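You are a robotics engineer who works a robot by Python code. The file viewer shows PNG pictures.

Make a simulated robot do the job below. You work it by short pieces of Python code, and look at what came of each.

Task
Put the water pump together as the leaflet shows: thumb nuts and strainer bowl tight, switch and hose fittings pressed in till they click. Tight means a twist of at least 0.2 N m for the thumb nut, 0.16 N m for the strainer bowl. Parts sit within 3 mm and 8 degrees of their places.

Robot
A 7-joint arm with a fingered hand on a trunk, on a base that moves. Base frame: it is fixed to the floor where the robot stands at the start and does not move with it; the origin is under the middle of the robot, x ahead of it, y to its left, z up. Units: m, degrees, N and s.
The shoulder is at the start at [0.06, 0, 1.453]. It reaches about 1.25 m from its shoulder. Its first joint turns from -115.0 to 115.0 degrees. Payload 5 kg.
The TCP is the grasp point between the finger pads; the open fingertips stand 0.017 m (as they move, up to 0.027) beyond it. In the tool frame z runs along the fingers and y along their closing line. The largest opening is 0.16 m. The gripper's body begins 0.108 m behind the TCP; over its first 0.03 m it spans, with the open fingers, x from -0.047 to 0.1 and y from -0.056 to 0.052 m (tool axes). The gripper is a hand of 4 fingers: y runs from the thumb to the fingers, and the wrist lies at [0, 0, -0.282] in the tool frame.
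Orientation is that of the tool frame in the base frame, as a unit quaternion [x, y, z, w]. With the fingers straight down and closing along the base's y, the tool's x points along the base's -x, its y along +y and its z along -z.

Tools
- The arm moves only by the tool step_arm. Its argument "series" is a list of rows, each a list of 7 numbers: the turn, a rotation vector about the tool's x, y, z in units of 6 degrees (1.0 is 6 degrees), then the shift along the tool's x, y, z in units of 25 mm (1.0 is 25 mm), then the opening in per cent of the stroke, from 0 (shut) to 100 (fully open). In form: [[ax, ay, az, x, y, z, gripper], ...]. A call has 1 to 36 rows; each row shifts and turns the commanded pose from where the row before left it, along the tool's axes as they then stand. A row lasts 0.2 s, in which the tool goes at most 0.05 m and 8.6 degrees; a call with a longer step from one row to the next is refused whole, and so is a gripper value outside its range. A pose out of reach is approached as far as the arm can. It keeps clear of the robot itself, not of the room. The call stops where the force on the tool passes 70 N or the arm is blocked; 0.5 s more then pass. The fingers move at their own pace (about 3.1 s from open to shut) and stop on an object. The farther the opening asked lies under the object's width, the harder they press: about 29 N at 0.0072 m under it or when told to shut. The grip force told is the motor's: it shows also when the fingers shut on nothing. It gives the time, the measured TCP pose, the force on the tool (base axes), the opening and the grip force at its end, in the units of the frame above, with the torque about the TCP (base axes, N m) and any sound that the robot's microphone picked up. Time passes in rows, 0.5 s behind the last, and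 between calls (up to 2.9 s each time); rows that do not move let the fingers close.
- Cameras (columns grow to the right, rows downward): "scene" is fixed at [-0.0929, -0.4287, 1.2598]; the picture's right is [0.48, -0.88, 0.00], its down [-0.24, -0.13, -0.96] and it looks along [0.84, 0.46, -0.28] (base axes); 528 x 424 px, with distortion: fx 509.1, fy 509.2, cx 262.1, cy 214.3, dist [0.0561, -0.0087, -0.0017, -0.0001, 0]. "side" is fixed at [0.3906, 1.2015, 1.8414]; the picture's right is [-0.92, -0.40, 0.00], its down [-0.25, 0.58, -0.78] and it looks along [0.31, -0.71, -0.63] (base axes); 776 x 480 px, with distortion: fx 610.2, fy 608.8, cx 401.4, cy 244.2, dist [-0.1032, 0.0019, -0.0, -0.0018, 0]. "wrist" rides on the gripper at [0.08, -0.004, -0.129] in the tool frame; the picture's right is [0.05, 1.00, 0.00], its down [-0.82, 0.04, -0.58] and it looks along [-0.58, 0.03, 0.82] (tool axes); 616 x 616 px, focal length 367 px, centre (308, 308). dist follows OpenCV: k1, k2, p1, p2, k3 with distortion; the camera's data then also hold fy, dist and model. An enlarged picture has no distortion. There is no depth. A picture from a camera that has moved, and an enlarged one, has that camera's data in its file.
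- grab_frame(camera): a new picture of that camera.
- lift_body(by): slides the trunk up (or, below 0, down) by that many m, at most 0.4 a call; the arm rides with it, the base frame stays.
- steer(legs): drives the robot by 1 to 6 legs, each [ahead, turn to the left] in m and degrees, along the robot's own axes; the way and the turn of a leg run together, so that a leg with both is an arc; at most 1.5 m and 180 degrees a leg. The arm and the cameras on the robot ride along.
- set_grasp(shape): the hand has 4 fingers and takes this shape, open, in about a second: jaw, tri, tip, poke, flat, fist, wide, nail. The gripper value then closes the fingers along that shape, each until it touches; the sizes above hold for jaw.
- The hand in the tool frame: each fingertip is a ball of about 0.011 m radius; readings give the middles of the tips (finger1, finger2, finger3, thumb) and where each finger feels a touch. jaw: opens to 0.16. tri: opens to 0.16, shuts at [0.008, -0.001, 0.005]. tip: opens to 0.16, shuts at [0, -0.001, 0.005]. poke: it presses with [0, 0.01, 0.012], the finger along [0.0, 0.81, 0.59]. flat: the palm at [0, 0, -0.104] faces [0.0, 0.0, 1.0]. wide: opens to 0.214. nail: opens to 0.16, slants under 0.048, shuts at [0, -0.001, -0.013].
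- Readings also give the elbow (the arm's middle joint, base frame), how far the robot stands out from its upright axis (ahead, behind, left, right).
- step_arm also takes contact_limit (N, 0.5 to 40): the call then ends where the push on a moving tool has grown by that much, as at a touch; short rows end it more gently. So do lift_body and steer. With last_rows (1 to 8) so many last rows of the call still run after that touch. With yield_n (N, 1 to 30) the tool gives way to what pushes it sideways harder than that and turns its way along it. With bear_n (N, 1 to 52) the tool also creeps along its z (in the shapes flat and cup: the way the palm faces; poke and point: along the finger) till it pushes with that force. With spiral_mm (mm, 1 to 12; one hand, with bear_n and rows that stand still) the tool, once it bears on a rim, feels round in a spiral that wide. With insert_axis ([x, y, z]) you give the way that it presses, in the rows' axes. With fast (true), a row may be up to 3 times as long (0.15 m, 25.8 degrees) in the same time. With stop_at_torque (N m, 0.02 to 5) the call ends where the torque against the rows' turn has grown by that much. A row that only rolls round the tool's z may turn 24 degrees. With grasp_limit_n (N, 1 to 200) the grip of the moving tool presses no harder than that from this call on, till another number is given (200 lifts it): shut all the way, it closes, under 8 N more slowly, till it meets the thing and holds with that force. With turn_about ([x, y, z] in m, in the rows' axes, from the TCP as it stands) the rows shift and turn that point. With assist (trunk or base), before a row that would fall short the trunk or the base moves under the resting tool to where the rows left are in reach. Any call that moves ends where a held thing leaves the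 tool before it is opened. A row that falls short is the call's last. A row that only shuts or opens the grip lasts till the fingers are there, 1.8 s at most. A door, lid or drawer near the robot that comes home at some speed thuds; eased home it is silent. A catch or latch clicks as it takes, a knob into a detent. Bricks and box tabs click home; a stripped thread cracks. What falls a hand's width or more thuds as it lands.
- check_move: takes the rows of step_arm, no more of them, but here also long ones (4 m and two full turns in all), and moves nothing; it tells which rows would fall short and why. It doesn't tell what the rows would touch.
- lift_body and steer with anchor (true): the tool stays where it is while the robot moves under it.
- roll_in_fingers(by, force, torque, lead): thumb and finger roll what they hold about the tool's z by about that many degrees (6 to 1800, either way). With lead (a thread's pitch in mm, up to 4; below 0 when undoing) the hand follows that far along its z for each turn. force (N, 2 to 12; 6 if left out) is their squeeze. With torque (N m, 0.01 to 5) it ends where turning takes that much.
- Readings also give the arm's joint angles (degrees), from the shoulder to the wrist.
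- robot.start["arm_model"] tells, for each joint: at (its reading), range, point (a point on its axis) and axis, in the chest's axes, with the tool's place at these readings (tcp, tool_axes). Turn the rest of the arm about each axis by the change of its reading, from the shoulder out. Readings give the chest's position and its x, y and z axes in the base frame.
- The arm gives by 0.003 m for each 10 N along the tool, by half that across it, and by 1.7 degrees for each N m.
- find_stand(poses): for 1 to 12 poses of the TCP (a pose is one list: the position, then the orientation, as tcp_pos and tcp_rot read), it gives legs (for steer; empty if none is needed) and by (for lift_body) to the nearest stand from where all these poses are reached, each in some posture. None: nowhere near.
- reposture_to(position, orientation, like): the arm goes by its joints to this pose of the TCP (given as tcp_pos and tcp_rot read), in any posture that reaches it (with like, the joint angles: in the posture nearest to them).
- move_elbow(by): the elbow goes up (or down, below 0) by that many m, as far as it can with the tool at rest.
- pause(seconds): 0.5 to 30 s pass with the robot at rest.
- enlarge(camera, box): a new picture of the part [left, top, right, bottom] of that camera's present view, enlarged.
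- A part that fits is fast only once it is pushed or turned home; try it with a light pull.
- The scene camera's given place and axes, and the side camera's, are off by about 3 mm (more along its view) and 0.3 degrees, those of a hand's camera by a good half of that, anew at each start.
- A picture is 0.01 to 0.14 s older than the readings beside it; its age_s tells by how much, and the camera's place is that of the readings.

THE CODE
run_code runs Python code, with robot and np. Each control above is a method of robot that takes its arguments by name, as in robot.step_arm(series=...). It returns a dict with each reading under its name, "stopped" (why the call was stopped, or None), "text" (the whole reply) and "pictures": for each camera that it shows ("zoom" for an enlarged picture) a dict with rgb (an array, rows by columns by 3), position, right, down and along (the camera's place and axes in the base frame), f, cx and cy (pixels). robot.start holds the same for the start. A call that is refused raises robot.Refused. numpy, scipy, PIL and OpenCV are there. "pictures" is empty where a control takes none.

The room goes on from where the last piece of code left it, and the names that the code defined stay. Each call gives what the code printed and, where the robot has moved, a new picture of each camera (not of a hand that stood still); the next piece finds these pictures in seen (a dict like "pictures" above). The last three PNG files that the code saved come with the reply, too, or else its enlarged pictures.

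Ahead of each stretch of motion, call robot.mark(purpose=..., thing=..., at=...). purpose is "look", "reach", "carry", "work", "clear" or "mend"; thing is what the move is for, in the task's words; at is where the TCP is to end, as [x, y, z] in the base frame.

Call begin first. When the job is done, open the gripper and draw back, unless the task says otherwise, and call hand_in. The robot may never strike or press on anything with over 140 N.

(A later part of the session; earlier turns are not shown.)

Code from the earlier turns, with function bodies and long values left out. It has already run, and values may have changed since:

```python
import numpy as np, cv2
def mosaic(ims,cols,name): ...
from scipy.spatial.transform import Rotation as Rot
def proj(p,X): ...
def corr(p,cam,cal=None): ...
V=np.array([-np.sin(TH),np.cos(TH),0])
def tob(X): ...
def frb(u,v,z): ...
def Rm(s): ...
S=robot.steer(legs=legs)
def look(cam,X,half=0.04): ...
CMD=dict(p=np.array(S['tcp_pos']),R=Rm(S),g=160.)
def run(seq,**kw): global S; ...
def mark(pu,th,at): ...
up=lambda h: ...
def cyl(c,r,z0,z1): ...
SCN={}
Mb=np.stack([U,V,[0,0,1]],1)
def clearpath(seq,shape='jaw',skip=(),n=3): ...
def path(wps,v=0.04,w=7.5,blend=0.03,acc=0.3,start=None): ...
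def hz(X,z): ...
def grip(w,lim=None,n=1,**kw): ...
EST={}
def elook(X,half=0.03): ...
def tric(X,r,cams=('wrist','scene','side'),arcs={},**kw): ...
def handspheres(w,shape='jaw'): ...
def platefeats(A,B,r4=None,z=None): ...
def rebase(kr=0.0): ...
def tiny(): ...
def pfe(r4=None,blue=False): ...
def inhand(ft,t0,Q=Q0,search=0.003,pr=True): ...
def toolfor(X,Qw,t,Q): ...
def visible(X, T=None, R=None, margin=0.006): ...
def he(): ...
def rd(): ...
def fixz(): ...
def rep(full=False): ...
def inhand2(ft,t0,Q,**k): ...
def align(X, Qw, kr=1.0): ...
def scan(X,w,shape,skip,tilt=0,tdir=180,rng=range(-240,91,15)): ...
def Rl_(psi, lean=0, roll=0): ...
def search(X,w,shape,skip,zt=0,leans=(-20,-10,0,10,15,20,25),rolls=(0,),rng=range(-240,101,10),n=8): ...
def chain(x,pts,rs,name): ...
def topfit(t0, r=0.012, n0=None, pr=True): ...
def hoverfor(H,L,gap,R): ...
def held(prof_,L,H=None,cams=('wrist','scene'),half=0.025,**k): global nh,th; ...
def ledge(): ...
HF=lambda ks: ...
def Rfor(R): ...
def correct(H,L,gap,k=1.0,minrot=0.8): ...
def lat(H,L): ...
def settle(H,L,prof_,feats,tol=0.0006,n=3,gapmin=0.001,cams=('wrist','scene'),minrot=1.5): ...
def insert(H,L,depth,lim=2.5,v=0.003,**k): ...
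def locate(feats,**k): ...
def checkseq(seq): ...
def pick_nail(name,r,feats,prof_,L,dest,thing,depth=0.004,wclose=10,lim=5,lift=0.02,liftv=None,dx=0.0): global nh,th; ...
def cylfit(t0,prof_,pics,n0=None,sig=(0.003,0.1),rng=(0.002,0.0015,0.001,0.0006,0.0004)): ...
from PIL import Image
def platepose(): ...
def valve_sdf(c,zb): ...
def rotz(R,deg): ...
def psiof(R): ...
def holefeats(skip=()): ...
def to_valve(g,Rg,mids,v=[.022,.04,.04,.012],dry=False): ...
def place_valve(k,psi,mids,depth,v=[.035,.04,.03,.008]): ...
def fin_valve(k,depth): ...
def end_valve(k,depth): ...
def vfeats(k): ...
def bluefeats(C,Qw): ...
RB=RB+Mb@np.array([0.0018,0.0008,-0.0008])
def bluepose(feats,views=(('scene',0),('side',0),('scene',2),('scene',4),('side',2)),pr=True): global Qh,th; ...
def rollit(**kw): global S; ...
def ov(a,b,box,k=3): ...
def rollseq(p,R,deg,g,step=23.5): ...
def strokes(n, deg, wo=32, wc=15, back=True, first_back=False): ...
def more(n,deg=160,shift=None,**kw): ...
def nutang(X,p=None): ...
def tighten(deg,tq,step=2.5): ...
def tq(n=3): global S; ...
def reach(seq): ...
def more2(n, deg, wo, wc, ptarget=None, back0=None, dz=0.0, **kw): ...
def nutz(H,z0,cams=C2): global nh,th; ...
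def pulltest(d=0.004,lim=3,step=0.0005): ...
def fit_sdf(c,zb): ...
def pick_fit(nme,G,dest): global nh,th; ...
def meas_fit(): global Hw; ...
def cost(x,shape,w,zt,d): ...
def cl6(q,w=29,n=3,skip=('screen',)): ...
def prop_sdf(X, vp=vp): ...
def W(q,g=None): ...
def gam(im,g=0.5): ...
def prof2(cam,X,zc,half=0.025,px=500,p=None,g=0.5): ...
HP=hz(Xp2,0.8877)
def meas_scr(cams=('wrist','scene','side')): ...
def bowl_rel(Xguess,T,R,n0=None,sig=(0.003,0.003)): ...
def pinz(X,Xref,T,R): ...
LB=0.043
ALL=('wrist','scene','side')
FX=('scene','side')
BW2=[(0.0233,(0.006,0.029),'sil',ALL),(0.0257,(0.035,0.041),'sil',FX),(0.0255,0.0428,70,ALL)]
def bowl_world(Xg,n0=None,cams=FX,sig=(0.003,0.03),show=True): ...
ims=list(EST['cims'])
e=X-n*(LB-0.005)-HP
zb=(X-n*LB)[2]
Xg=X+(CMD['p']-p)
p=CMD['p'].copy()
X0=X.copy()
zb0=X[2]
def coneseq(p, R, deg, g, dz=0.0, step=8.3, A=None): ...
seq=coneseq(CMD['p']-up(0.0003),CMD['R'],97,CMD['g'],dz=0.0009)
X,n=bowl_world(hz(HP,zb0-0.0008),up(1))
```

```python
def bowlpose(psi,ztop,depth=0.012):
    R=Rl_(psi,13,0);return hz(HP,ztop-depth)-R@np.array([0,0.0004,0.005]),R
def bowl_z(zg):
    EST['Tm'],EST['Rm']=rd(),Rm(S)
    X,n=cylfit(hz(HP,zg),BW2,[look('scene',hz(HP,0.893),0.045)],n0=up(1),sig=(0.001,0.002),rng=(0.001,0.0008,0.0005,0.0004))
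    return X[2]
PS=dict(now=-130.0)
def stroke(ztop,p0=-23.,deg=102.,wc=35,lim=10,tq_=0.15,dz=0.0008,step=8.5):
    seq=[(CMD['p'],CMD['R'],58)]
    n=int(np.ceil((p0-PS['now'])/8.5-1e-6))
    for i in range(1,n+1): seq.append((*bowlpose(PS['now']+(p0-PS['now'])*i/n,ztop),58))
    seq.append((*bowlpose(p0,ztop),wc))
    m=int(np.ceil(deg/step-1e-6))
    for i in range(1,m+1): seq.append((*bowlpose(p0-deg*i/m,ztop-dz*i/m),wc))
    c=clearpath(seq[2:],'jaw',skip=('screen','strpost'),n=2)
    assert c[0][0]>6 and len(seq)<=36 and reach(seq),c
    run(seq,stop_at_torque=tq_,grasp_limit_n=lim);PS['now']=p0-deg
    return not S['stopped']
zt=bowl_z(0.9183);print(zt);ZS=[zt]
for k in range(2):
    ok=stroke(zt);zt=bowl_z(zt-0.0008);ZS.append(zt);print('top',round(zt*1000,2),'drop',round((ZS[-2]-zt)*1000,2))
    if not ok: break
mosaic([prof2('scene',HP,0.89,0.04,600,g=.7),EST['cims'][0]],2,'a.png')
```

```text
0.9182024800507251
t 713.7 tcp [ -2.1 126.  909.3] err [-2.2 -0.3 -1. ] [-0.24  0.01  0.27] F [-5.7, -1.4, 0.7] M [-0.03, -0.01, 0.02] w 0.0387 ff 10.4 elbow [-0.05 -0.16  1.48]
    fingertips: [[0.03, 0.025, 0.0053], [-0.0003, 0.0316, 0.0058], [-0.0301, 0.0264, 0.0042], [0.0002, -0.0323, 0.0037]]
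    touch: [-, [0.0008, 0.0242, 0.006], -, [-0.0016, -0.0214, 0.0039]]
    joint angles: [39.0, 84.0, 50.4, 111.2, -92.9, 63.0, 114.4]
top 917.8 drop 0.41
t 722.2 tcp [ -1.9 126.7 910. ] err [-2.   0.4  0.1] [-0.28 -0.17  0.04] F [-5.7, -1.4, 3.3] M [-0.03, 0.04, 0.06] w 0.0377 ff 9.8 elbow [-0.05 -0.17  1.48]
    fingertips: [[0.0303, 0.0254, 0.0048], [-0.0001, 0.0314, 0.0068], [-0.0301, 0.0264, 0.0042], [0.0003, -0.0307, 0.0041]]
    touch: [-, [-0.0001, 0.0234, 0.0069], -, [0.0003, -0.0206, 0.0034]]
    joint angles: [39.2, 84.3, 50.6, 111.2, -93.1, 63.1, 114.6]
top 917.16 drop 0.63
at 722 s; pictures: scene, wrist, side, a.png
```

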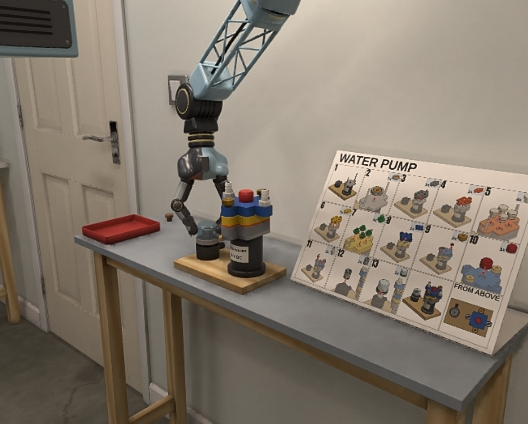

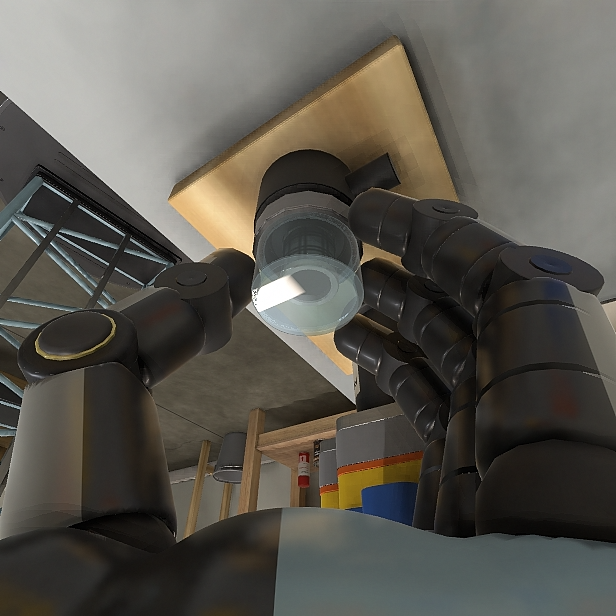

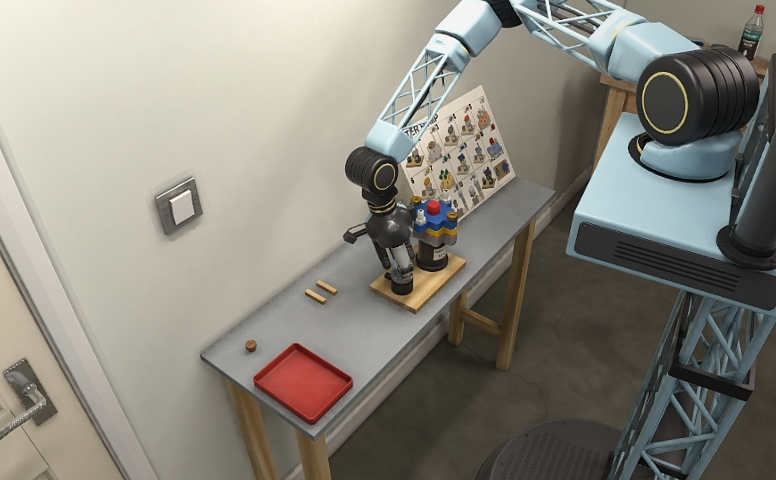

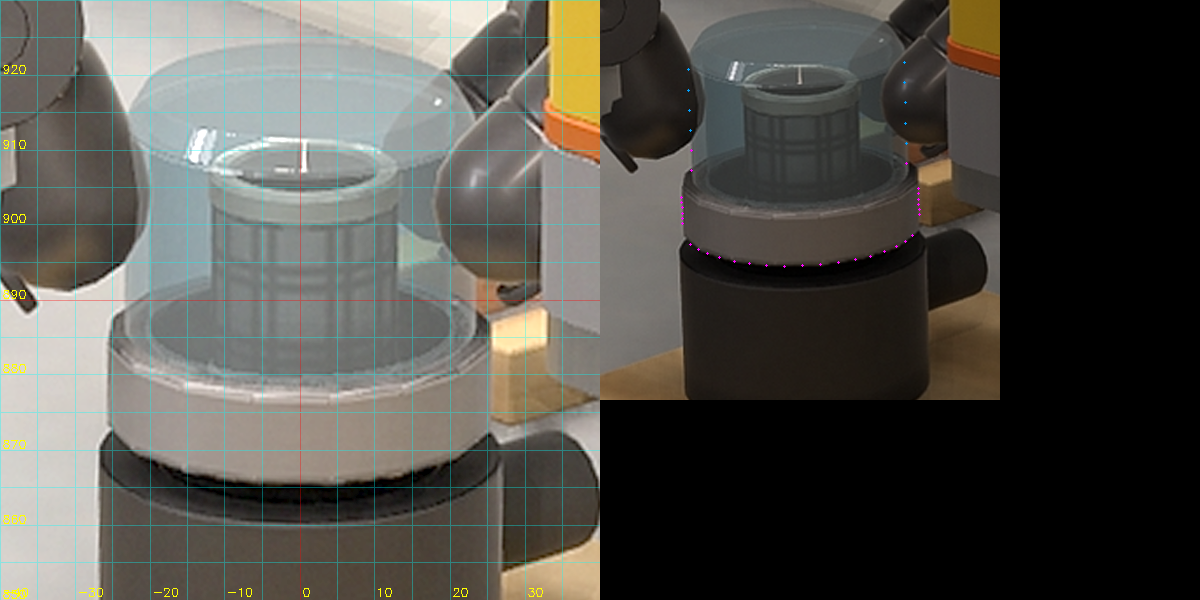

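```python
def bowlpose(psi,ztop,depth=0.012):
    R=Rl_(psi,13,0);f=np.clip((-psi-25)/100,0,1)
    return hz(HP,ztop-depth)-R@np.array([0.0004+0.0004*f,0.0014+0.0009*f,0.005]),R
for k in range(3):
    ok=stroke(zt,p0=-24.5,dz=0.0005);zt=bowl_z(zt-0.00055);ZS.append(zt);print('top',round(zt*1000,2),'drop',round((ZS[-2]-zt)*1000,2))
    if not ok or ZS[-2]-zt<0.0002: break
mosaic([prof2('scene',HP,0.89,0.04,600,g=.7),EST['cims'][0]],2,'a.png')
```

```text
t 730.7 tcp [ -1.9 126.  908.1] err [-0.  -0.8 -1.6] [-0.2  -0.17  0.07] F [-4.5, -2.4, 1.0] M [-0.06, 0.02, -0.01] w 0.0365 ff 8.1 elbow [-0.05 -0.17  1.47]
    fingertips: [[0.0296, 0.0242, 0.0054], [0.0006, 0.0329, 0.0068], [-0.0301, 0.0255, 0.0049], [0.0002, -0.03, 0.0038]]
    touch: [-, [-0.0014, 0.0248, 0.0073], -, [0.0011, -0.0192, 0.0038]]
    joint angles: [39.6, 84.0, 51.0, 111.5, -92.7, 63.3, 115.8]
top 916.73 drop 0.43
t 738.9 tcp [ -1.4 127.4 907.7] err [ 0.4  0.6 -1.6] [-0.31  0.03  0.17] F [-2.4, -1.9, 0.5] M [-0.04, 0.0, 0.04] w 0.0366 ff 5.9 elbow [-0.05 -0.17  1.47]
    fingertips: [[0.0306, 0.0249, 0.0056], [0.0006, 0.0329, 0.0068], [-0.0304, 0.0265, 0.0051], [0.0003, -0.0319, 0.0036]]
    touch: [-, [-0.0014, 0.0247, 0.0089], -, [0.0019, -0.0204, 0.0041]]
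    joint angles: [39.6, 84.8, 51.2, 111.1, -93.4, 63.9, 115.9]
top 916.13 drop 0.6
t 746.6 tcp [ -2.3 127.1 906.8] err [-0.4  0.3 -1.9] [-0.17 -0.03 -0.09] F [-0.4, 0.3, -0.5] M [-0.03, -0.01, 0.0] w 0.0375 ff 8.1 elbow [-0.05 -0.17  1.47]
    fingertips: [[0.0297, 0.0252, 0.005], [-0.0004, 0.0339, 0.0075], [-0.0298, 0.026, 0.0052], [-0.0002, -0.0314, 0.0038]]
    touch: [-, [0.0002, 0.0257, 0.0072], -, [-0.0002, -0.0209, 0.0046]]
    joint angles: [39.9, 84.6, 51.5, 111.4, -93.1, 63.9, 115.8]
top 915.49 drop 0.64
at 747 s; pictures: scene, wrist, side, a.png
```

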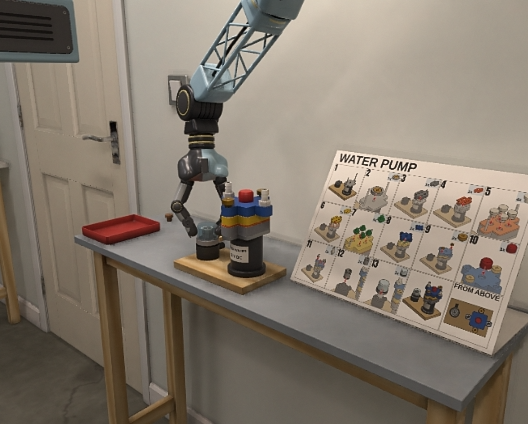

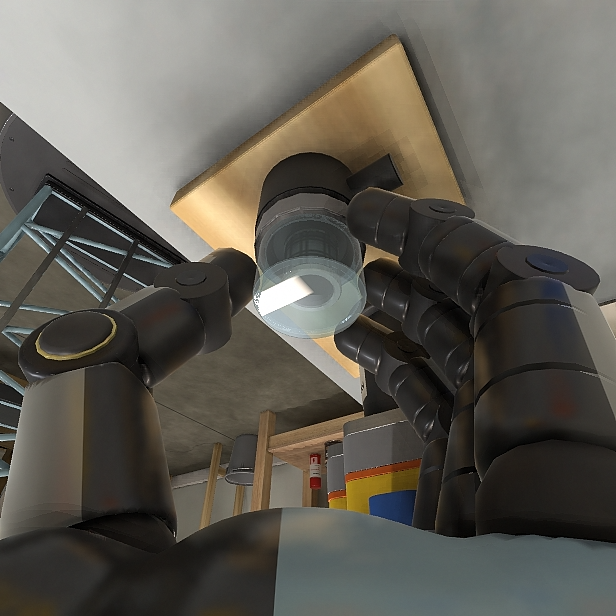

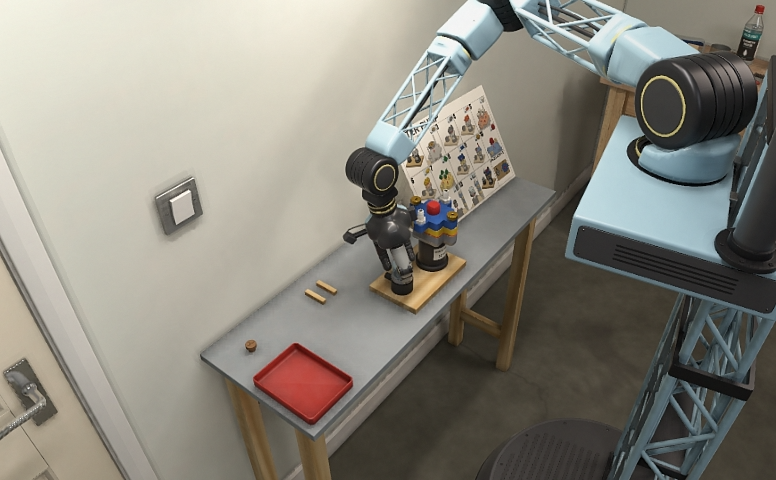

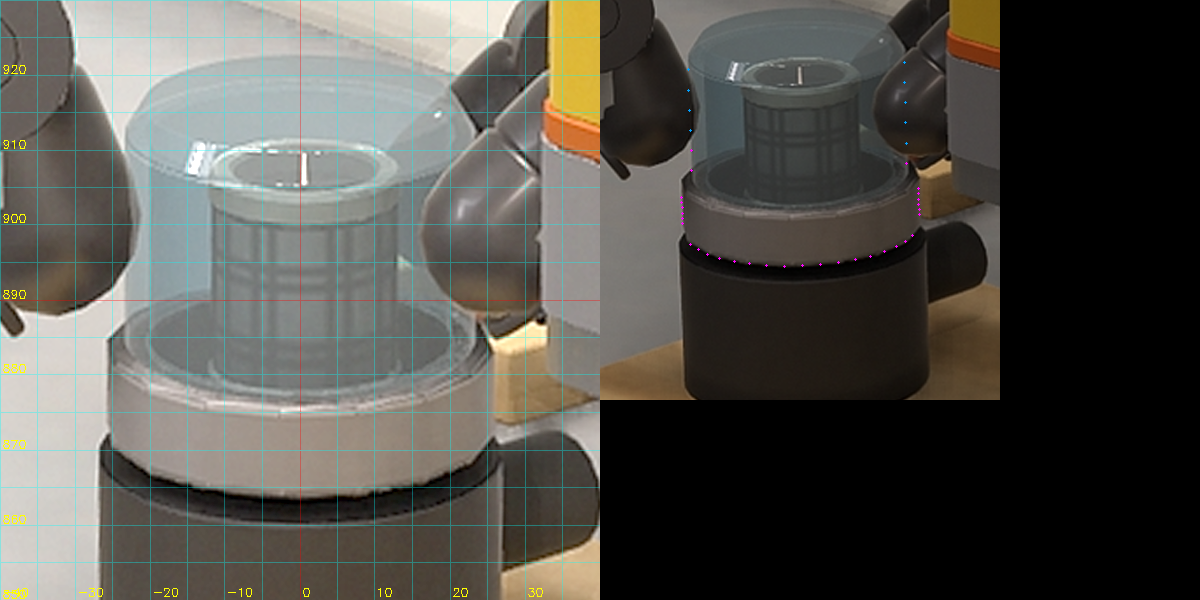

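```python
def bowlpose(psi,ztop,depth=0.0108):
    R=Rl_(psi,13,0);f=np.clip((-psi-25)/100,0,1)
    return hz(HP,ztop-depth)-R@np.array([0.0004+0.0004*f,0.0014+0.0009*f,0.005]),R
for k in range(6):
    ok=stroke(zt,p0=-24.5,dz=0.0005);zt=bowl_z(zt-0.00055);ZS.append(zt);print('top',round(zt*1000,2),'drop',round((ZS[-2]-zt)*1000,2),'psi',psiof(Rm(S)))
    if not ok or ZS[-2]-zt<0.00025 or S['ft_torque'][2]>0.1 or zt<0.9131: break
mosaic([prof2('scene',HP,0.89,0.04,600,g=.7),EST['cims'][0]],2,'a.png')
```

```text
t 754.3 tcp [ -2.3 126.7 906.8] err [-0.4 -0.1 -2.4] [-0.13 -0.28  0.04] F [0.8, -1.3, -0.2] M [-0.04, 0.01, 0.03] w 0.0377 ff 8.7 elbow [-0.05 -0.17  1.47]
    fingertips: [[0.03, 0.0259, 0.0059], [-0.0004, 0.0328, 0.0066], [-0.0298, 0.026, 0.0052], [-0.0002, -0.0314, 0.0038]]
    touch: [-, [0.0007, 0.0248, 0.0068], -, [-0.0023, -0.0214, 0.0059]]
    joint angles: [40.1, 85.1, 51.7, 111.4, -93.9, 64.3, 115.9]
top 914.98 drop 0.51 psi -126.46070902423108
t 762.1 tcp [ -2.4 126.3 904.6] err [-0.5 -0.5 -4.1] [-0.05 -0.23 -0.19] F [-0.7, -0.4, -0.6] M [-0.02, 0.0, 0.05] w 0.0377 ff 9.9 elbow [-0.05 -0.17  1.47]
    fingertips: [[0.0302, 0.0247, 0.0047], [-0.0004, 0.0328, 0.0066], [-0.0299, 0.0229, 0.0052], [0.0003, -0.03, 0.004]]
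    touch: [-, [0.0001, 0.0246, 0.006], -, [-0.0009, -0.0204, 0.0037]]
    joint angles: [40.3, 85.4, 51.9, 111.5, -94.2, 64.5, 116.3]
top 914.47 drop 0.52 psi -126.68694770108942
t 769.8 tcp [ -3.1 125.3 904.9] err [-1.2 -1.5 -3.3] [-0.29 -0.25 -0.06] F [-0.6, 1.1, 1.7] M [-0.04, -0.01, 0.01] w 0.0366 ff 7.6 elbow [-0.05 -0.18  1.46]
    fingertips: [[0.0302, 0.0247, 0.0047], [-0.0004, 0.0328, 0.0066], [-0.03, 0.025, 0.005], [0.0003, -0.03, 0.004]]
    touch: [-, [0.0004, 0.0249, 0.0071], -, [0.001, -0.0195, 0.0038]]
    joint angles: [40.6, 85.9, 52.2, 111.4, -94.5, 65.1, 116.2]
top 913.98 drop 0.49 psi -126.5594740012962
t 777.4 tcp [ -2.2 126.3 904. ] err [-0.3 -0.5 -3.7] [-0.14 -0.28 -0.07] F [2.2, 2.7, 0.3] M [0.05, 0.02, 0.05] w 0.0377 ff 9.5 elbow [-0.05 -0.18  1.46]
    fingertips: [[0.0298, 0.0243, 0.0051], [-0.0008, 0.0339, 0.0059], [-0.0303, 0.0235, 0.0047], [0.0003, -0.03, 0.004]]
    touch: [-, [-0.0017, 0.0262, 0.0071], -, [0.0023, -0.0204, 0.0026]]
    joint angles: [40.9, 86.0, 52.5, 111.5, -94.6, 65.4, 116.3]
top 913.64 drop 0.34 psi -126.56768120019797
t 785.3 tcp [ -3.3 126.2 902.8] err [-1.4 -0.7 -4.6] [-0.16 -0.3   2.89] F [1.2, 1.8, 0.6] M [0.02, -0.01, 0.0] w 0.0363 ff 6.5 elbow [-0.06 -0.18  1.46]
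    fingertips: [[0.0299, 0.0249, 0.0055], [0.0004, 0.0332, 0.0067], [-0.0293, 0.0247, 0.0048], [0.0003, -0.03, 0.004]]
    touch: [-, [-0.0009, 0.0252, 0.0069], -, [0.0012, -0.0199, 0.0047]]
    joint angles: [40.5, 85.9, 52.2, 111.7, -95.4, 65.4, 114.0]
    stopped in row 26: the torque grew by the amount asked; the commanded pose is now the measured one
top 913.11 drop 0.53 psi -123.60832230738407
at 785 s; pictures: scene, wrist, side, a.png
```

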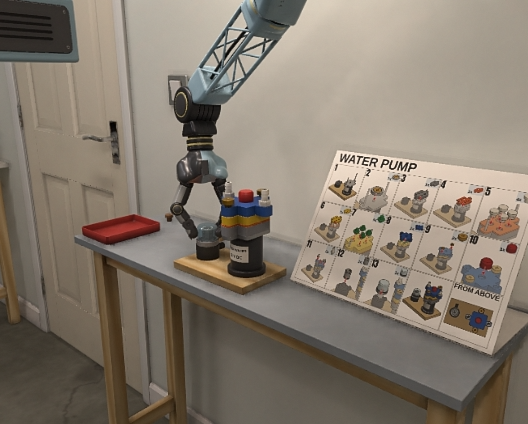

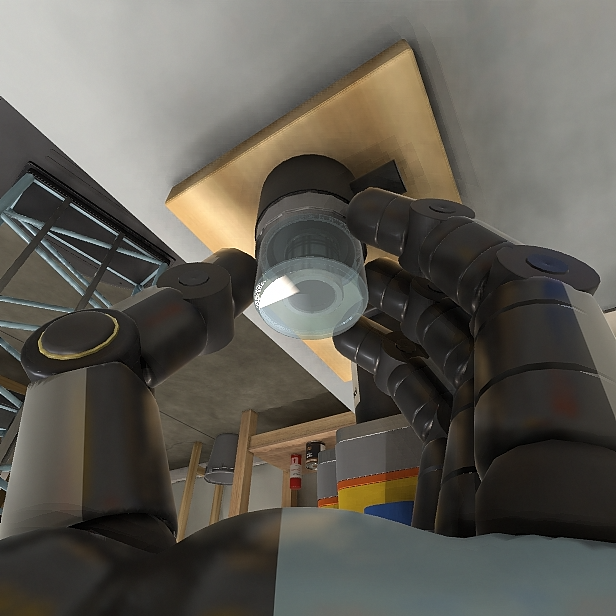

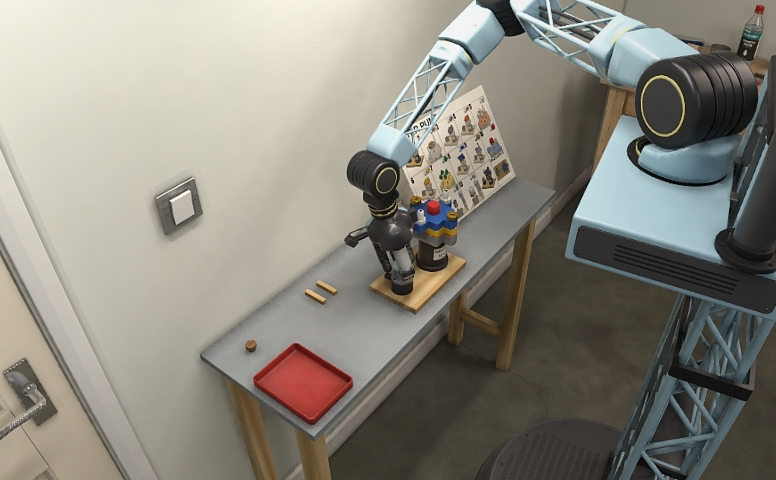

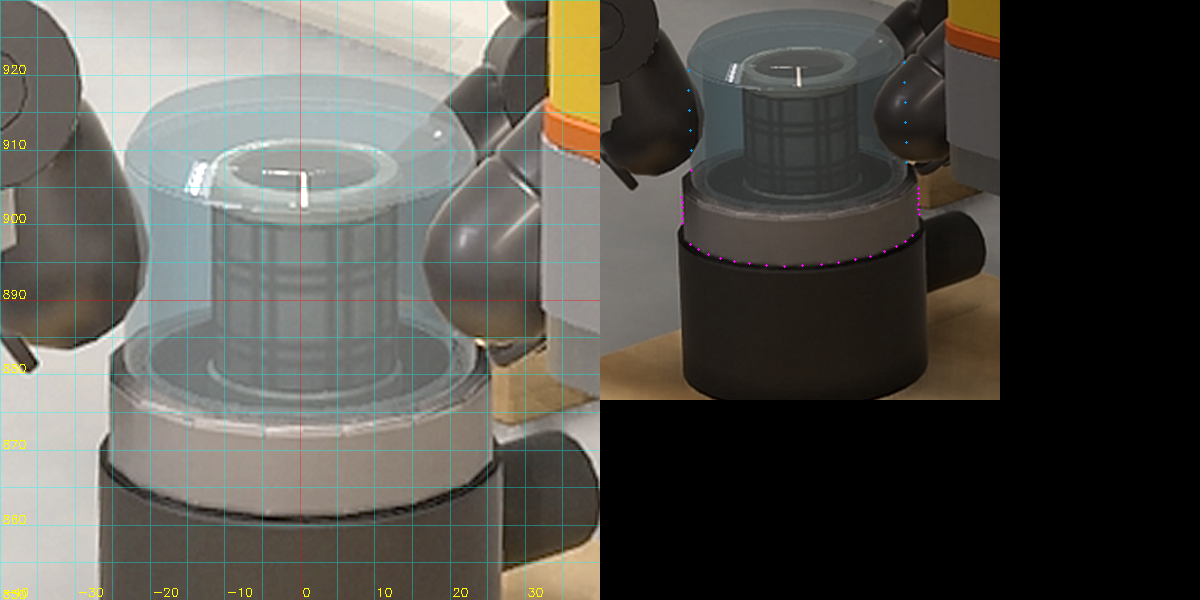

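```python
CMD['R']=Rm(S);CMD['p']=rd();PS['now']=psiof(CMD['R']);print(PS,RB)
def ringstrip():
    # the ring's upper edge unrolled from the scene camera, to read its turn
    p=look('scene',hz(HP,0.88),0.035);q=corr(p,'scene');d=q['position']-HP;a0=np.arctan2(d[1],d[0])
    A=a0+np.radians(np.linspace(-60,60,1200));Zs=np.linspace(0.883,0.868,150)
    Xs_=np.stack(np.broadcast_arrays(HP[0]+0.0256*np.cos(A)[None],HP[1]+0.0256*np.sin(A)[None],Zs[:,None]),-1).reshape(-1,3)
    uv=(proj(q,Xs_)-.5).astype(np.float32).reshape(150,1200,2);im=cv2.remap(q['rgb'],uv[...,0],uv[...,1],cv2.INTER_CUBIC)
    im=np.clip((im.astype(float)-40)*2.6,0,255).astype(np.uint8)
    for k in range(0,1200,100): cv2.line(im,(k,140),(k,149),(255,255,0),1)
    return im
RS=[ringstrip()]
p1=-60.
seq=[(CMD['p'],CMD['R'],58)];n=int(np.ceil((p1-PS['now'])/8.2));pn=CMD['p'].copy()
for i in range(1,n+1):
    p,R=bowlpose(PS['now']+(p1-PS['now'])*i/n,zt,0.013);seq.append((p+(pn-bowlpose(PS['now'],zt,0.013)[0])*max(0,1-i/3),R,58))
seq+=[(seq[-1][0],seq[-1][1],30)]*2
print(clearpath(seq,'jaw',skip=('screen','strpost'),n=2))
if reach(seq): run(seq,grasp_limit_n=20)
PS['now']=p1;RS.append(ringstrip());mosaic(RS,1,'a.png')
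```

```text
{'now': np.float64(-123.60832230738407)} [0.0009 0.0026 0.0002]
[(9.2, 'strboss', 'nail', 9), (12.1, 'strport', 'nail', 0)]
t 789.8 tcp [ -2.6 123.3 905.5] err [-0.6 -1.6  0.4] [-0.06  0.25  0.08] F [-5.1, -2.5, 0.4] M [0.01, -0.11, 0.1] w 0.0362 ff 19.7 elbow [-0.04 -0.15  1.5 ]
    mean force: [-2.57, -0.94, -0.14]
    fingertips: [[0.0296, 0.0202, 0.0023], [-0.0002, 0.0332, 0.0057], [-0.03, 0.0189, 0.0034], [0.0001, -0.0301, 0.0026]]
    touch: [-, [-0.0009, 0.0261, 0.0073], -, [0.0023, -0.0194, 0.0037]]
    joint angles: [36.7, 79.9, 45.1, 120.3, -112.0, 58.7, 69.4]
at 790 s; pictures: scene, wrist, side, a.png
```

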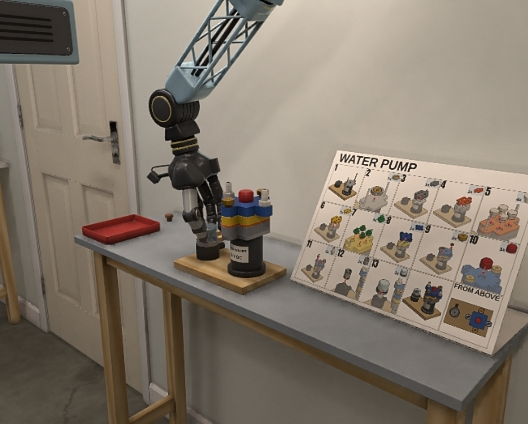

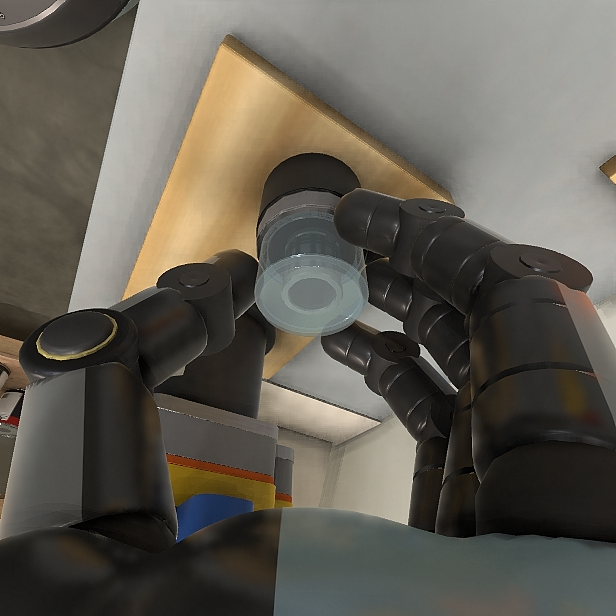

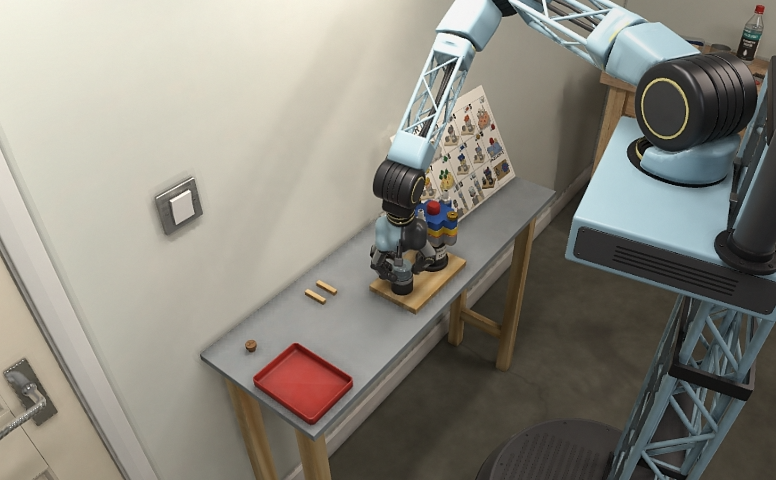

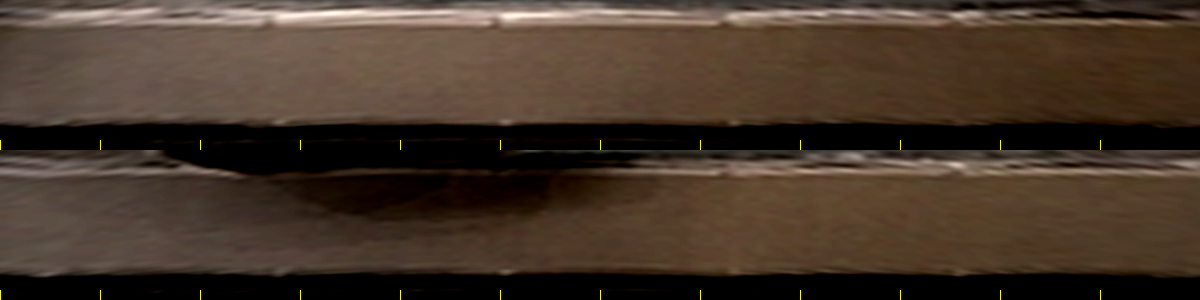

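```python
b0=tq(3);print(b0,S['force'],S['finger_force'],S['fingertips'],[l for l in S['text'].split('\n') if l.startswith('touch')])
```

```text
Mz [0.11, 0.08, 0.09] tips [-0.0002, 0.0332, 0.0057] [0.0001, -0.0301, 0.0026] w 0.0355
0.09333333333333334 [-5.7, -1.8, -0.2] 19.7 [[0.0298, 0.0195, 0.0032], [-0.0002, 0.0332, 0.0057], [-0.0305, 0.0188, 0.004], [0.0001, -0.0301, 0.0026]] ['touch: [-, [-0.0012, 0.026, 0.0073], -, [0.0016, -0.0202, 0.0033]]']
at 791 s; pictures: scene, wrist, side
```

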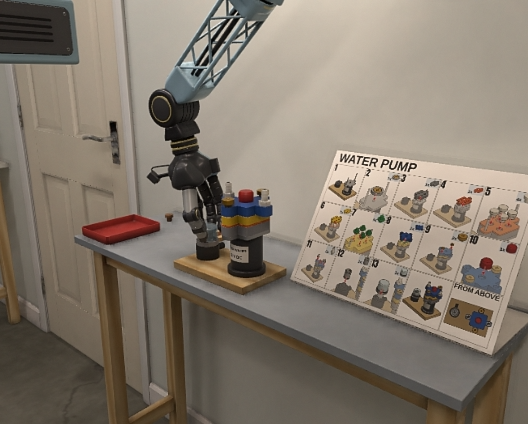

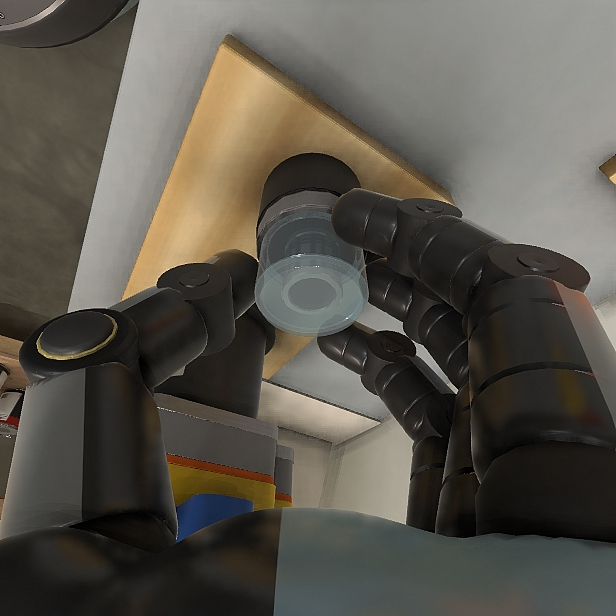

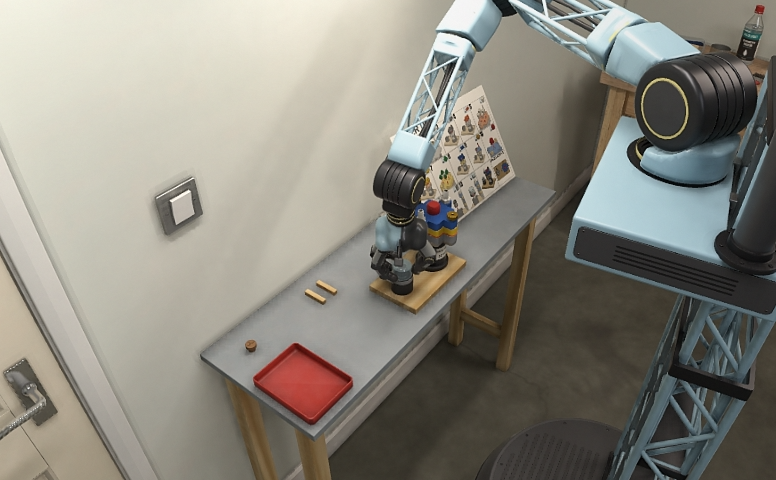

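```python
seq=coneseq(CMD['p'],CMD['R'],40,CMD['g'],dz=0.0,step=2.0)
print(clearpath(seq,'jaw',skip=('screen','strpost'),n=2))
if reach(seq): run(seq,stop_at_torque=0.135)
if S['stopped']: CMD['R']=Rm(S);CMD['p']=rd()
PS['now']=psiof(Rm(S));print('psi',PS['now'])
RS.append(ringstrip());mosaic(RS,1,'a.png');print(bowl_z(zt))
```

```text
[(9.2, 'strboss', 'nail', 0), (12.6, 'strbody', 'nail', 19)]
t 792.3 tcp [ -3.9 122.  902.8] err [-2.1 -4.1 -2.3] [-0.02 -0.21 38.17] F [-2.7, -0.5, -0.2] M [0.03, -0.11, 0.11] w 0.0348 ff 20.1 elbow [-0.05 -0.15  1.5 ]
    fingertips: [[0.0299, 0.0187, 0.0044], [0.0002, 0.0351, 0.0061], [-0.0305, 0.0188, 0.004], [-0.0007, -0.0289, 0.0036]]
    touch: [[0.0226, 0.0127, 0.0047], [-0.0002, 0.0268, 0.0074], -, [0.0026, -0.0199, 0.0028]]
    joint angles: [36.8, 80.0, 45.2, 120.4, -112.0, 58.8, 71.3]
    stopped in row 3: the torque grew by the amount asked; the commanded pose is now the measured one
psi -61.83181170971437
0.9131074794580725
at 792 s; pictures: scene, wrist, side, a.png
```

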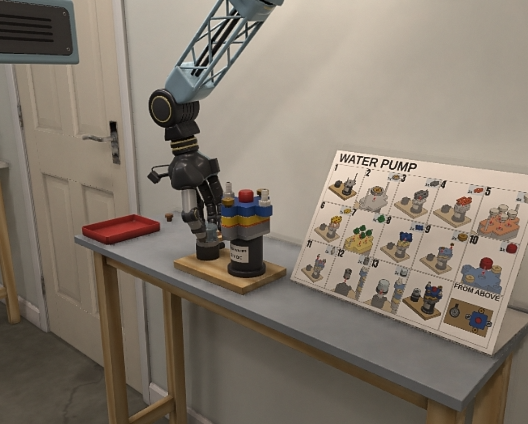

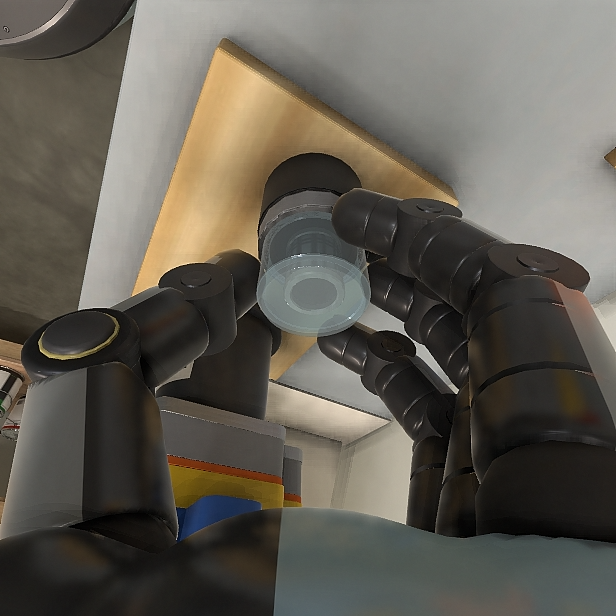

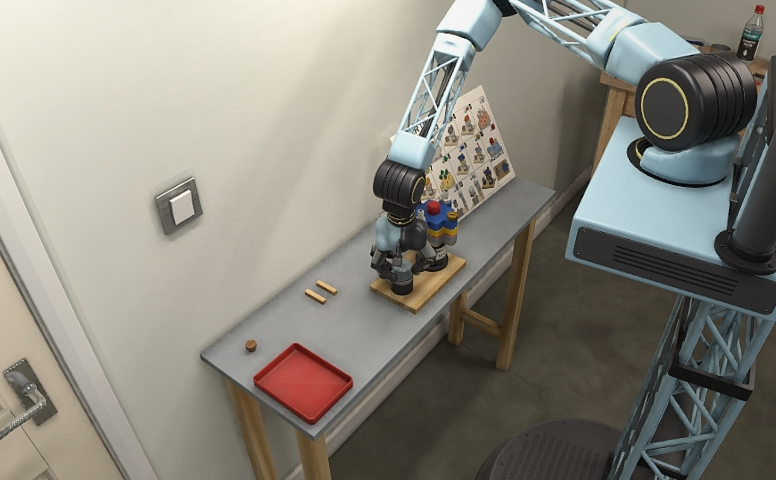

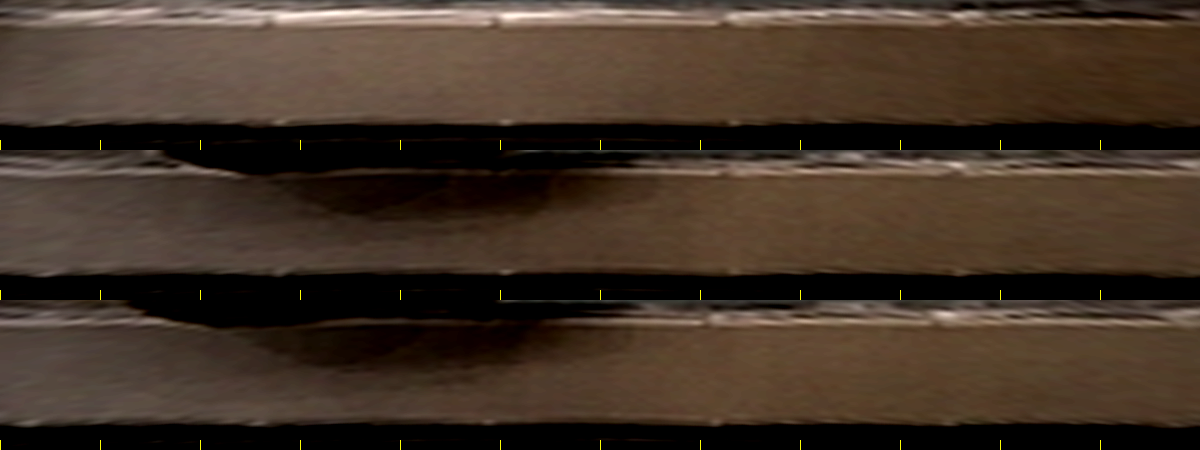

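```python
b0=tq(2);ps0=psiof(Rm(S));g_=float(np.clip(0.21-b0,0.06,0.2));print('base',b0,'grow',g_)
seq=coneseq(CMD['p'],CMD['R'],14,CMD['g'],dz=0.0,step=0.7)
if reach(seq): run(seq,stop_at_torque=g_)
if S['stopped']: CMD['R']=Rm(S);CMD['p']=rd()
PS['now']=psiof(Rm(S));print('hand turned',ps0-PS['now'])
RS.append(ringstrip());mosaic(RS,1,'a.png')
```

```text
Mz [0.14, 0.18] tips [0.0002, 0.0351, 0.0061] [-0.0007, -0.0289, 0.0036] w 0.0348
base 0.16 grow 0.06
t 794.3 tcp [ -4.  122.  902.9] err [ 0.6 -1.   0.1] [ 0.06 -0.22 13.45] F [-1.2, -0.3, -0.7] M [0.05, -0.11, 0.17] w 0.0348 ff 18.8 elbow [-0.05 -0.15  1.51]
    fingertips: [[0.0299, 0.0187, 0.0044], [0.0002, 0.0351, 0.0061], [-0.0305, 0.0188, 0.004], [-0.0007, -0.0289, 0.0036]]
    touch: [[0.0235, 0.0125, 0.0047], [-0.0005, 0.027, 0.0074], -, [0.0029, -0.02, 0.0027]]
    joint angles: [36.9, 80.0, 45.2, 120.5, -112.3, 58.7, 72.0]
    stopped in row 3: the torque grew by the amount asked; the commanded pose is now the measured one
hand turned 0.46092184140984216
at 794 s; pictures: scene, wrist, side, a.png
```

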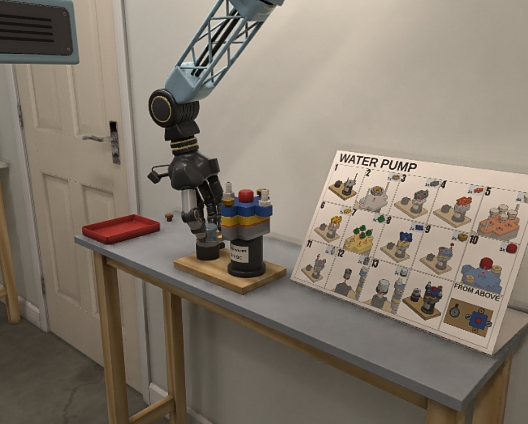

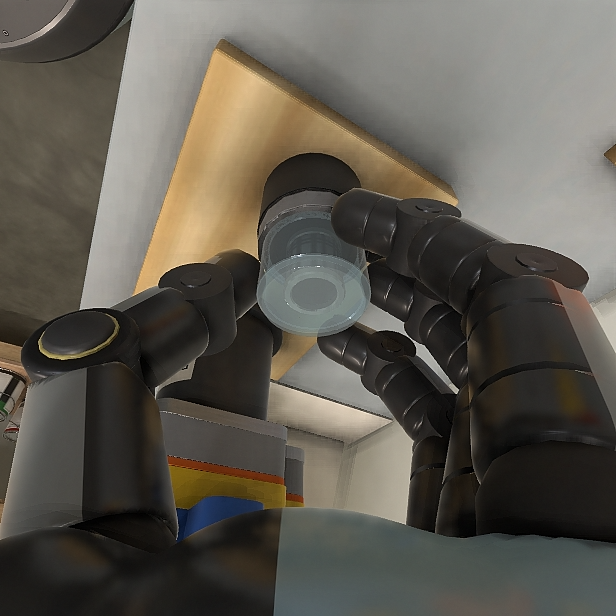

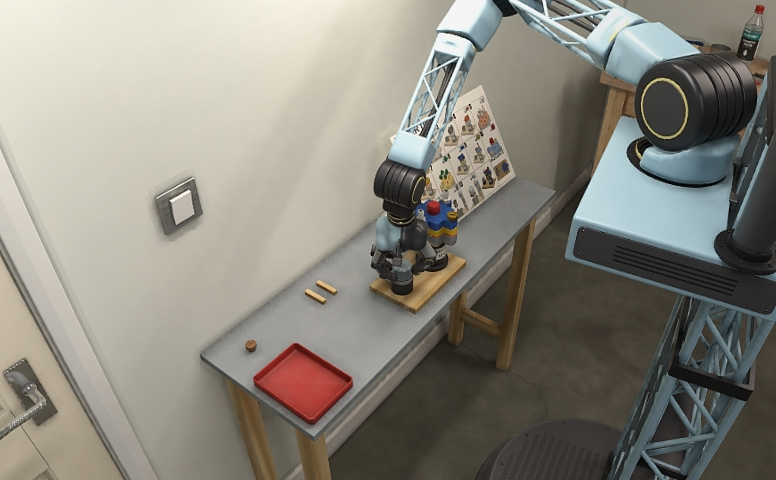

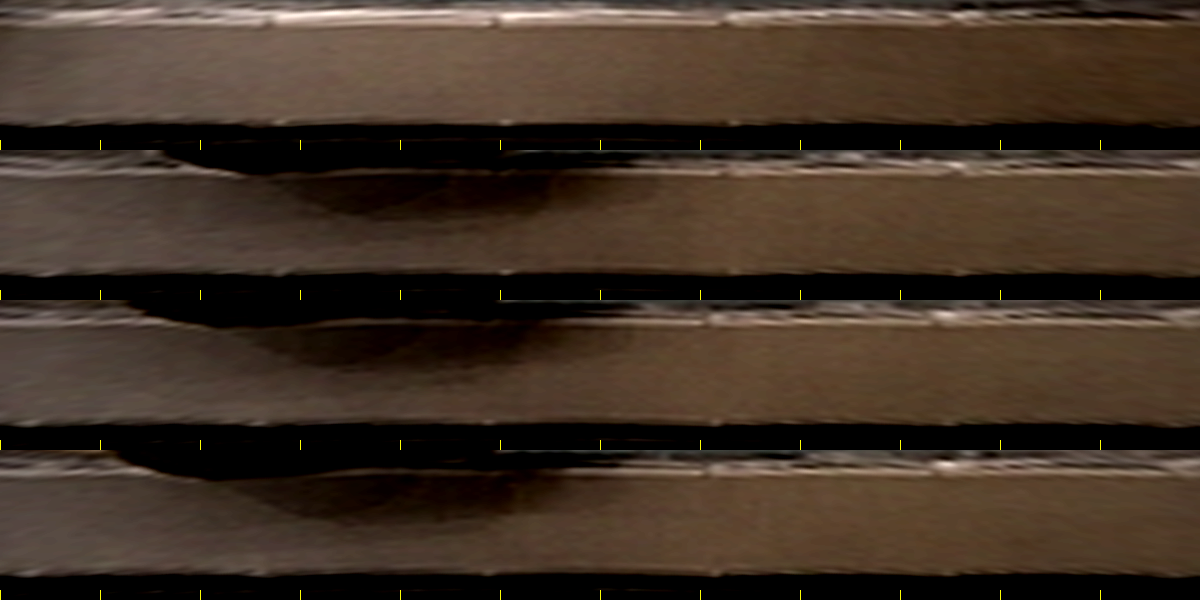

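```python
SCN['bowl']=cyl(tob(HP)[:2],0.0235,0.869,0.9135)
st=dict(p=CMD['p'],R=CMD['R'],g=66)
endp=frb(-0.14,0.25,1.06)
seq=path([(CMD['p']+up(0.045),CMD['R'],66),(endp,Rl_(-55,8,0),66)],v=[.015,.04],blend=0.015,start=st)
c=clearpath(seq,'jaw',skip=('screen','strpost'),n=3);print(len(seq),c)
mark('clear','strainer bowl',endp)
if c[0][0]>4 and reach(seq):
    grip(66,200,n=1);run(seq)
RS.append(ringstrip())
z1=look('scene',frb(0,0.05,0.925),0.125);z2=look('side',frb(0,0.05,0.925),0.125)
Image.fromarray(cv2.resize(z1['rgb'],None,fx=2,fy=2,interpolation=cv2.INTER_CUBIC)).save('a.png')
Image.fromarray(cv2.resize(z2['rgb'],None,fx=1.6,fy=1.6,interpolation=cv2.INTER_CUBIC)).save('b.png')
mosaic(RS[-2:],1,'c.png')
```

```text
11 [(4.8, 'bowl', 'f2_2', 0), (21.4, 'strboss', 'f2_2', 0), (21.8, 'strbody', 'nail', 0)]
t 796.2 tcp [ -3.8 122.  902.7] err [ 0.2  0.  -0.2] [-0.08  0.03 -0.26] F [-0.7, 0.7, -0.1] M [-0.03, -0.01, -0.01] w 0.0658 ff 0.2 elbow [-0.05 -0.15  1.51]
    mean force: [-0.3, -0.34, 0.33]
    fingertips: [[0.0299, 0.0443, 0.0057], [-0.0003, 0.045, 0.0057], [-0.0302, 0.0427, 0.0067], [-0.0001, -0.0453, 0.0038]]
    joint angles: [36.8, 80.0, 45.2, 120.4, -111.9, 58.8, 72.0]
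t 798.9 tcp [-139.9  253.  1061.7] err [0.1 3.  1.7] [ 0.17  0.   -0.24] F [1.1, 0.2, 1.0] M [0.02, -0.01, -0.02] w 0.0655 ff 0.1 elbow [-0.04 -0.08  1.6 ]
    fingertips: [[0.0299, 0.0443, 0.0057], [0.0005, 0.0449, 0.0058], [-0.0298, 0.0434, 0.006], [-0.0001, -0.0453, 0.0038]]
    joint angles: [29.8, 70.4, 61.3, 137.8, -99.1, 64.2, 81.2]
at 799 s; pictures: scene, wrist, side, a.png, b.png, c.png
```

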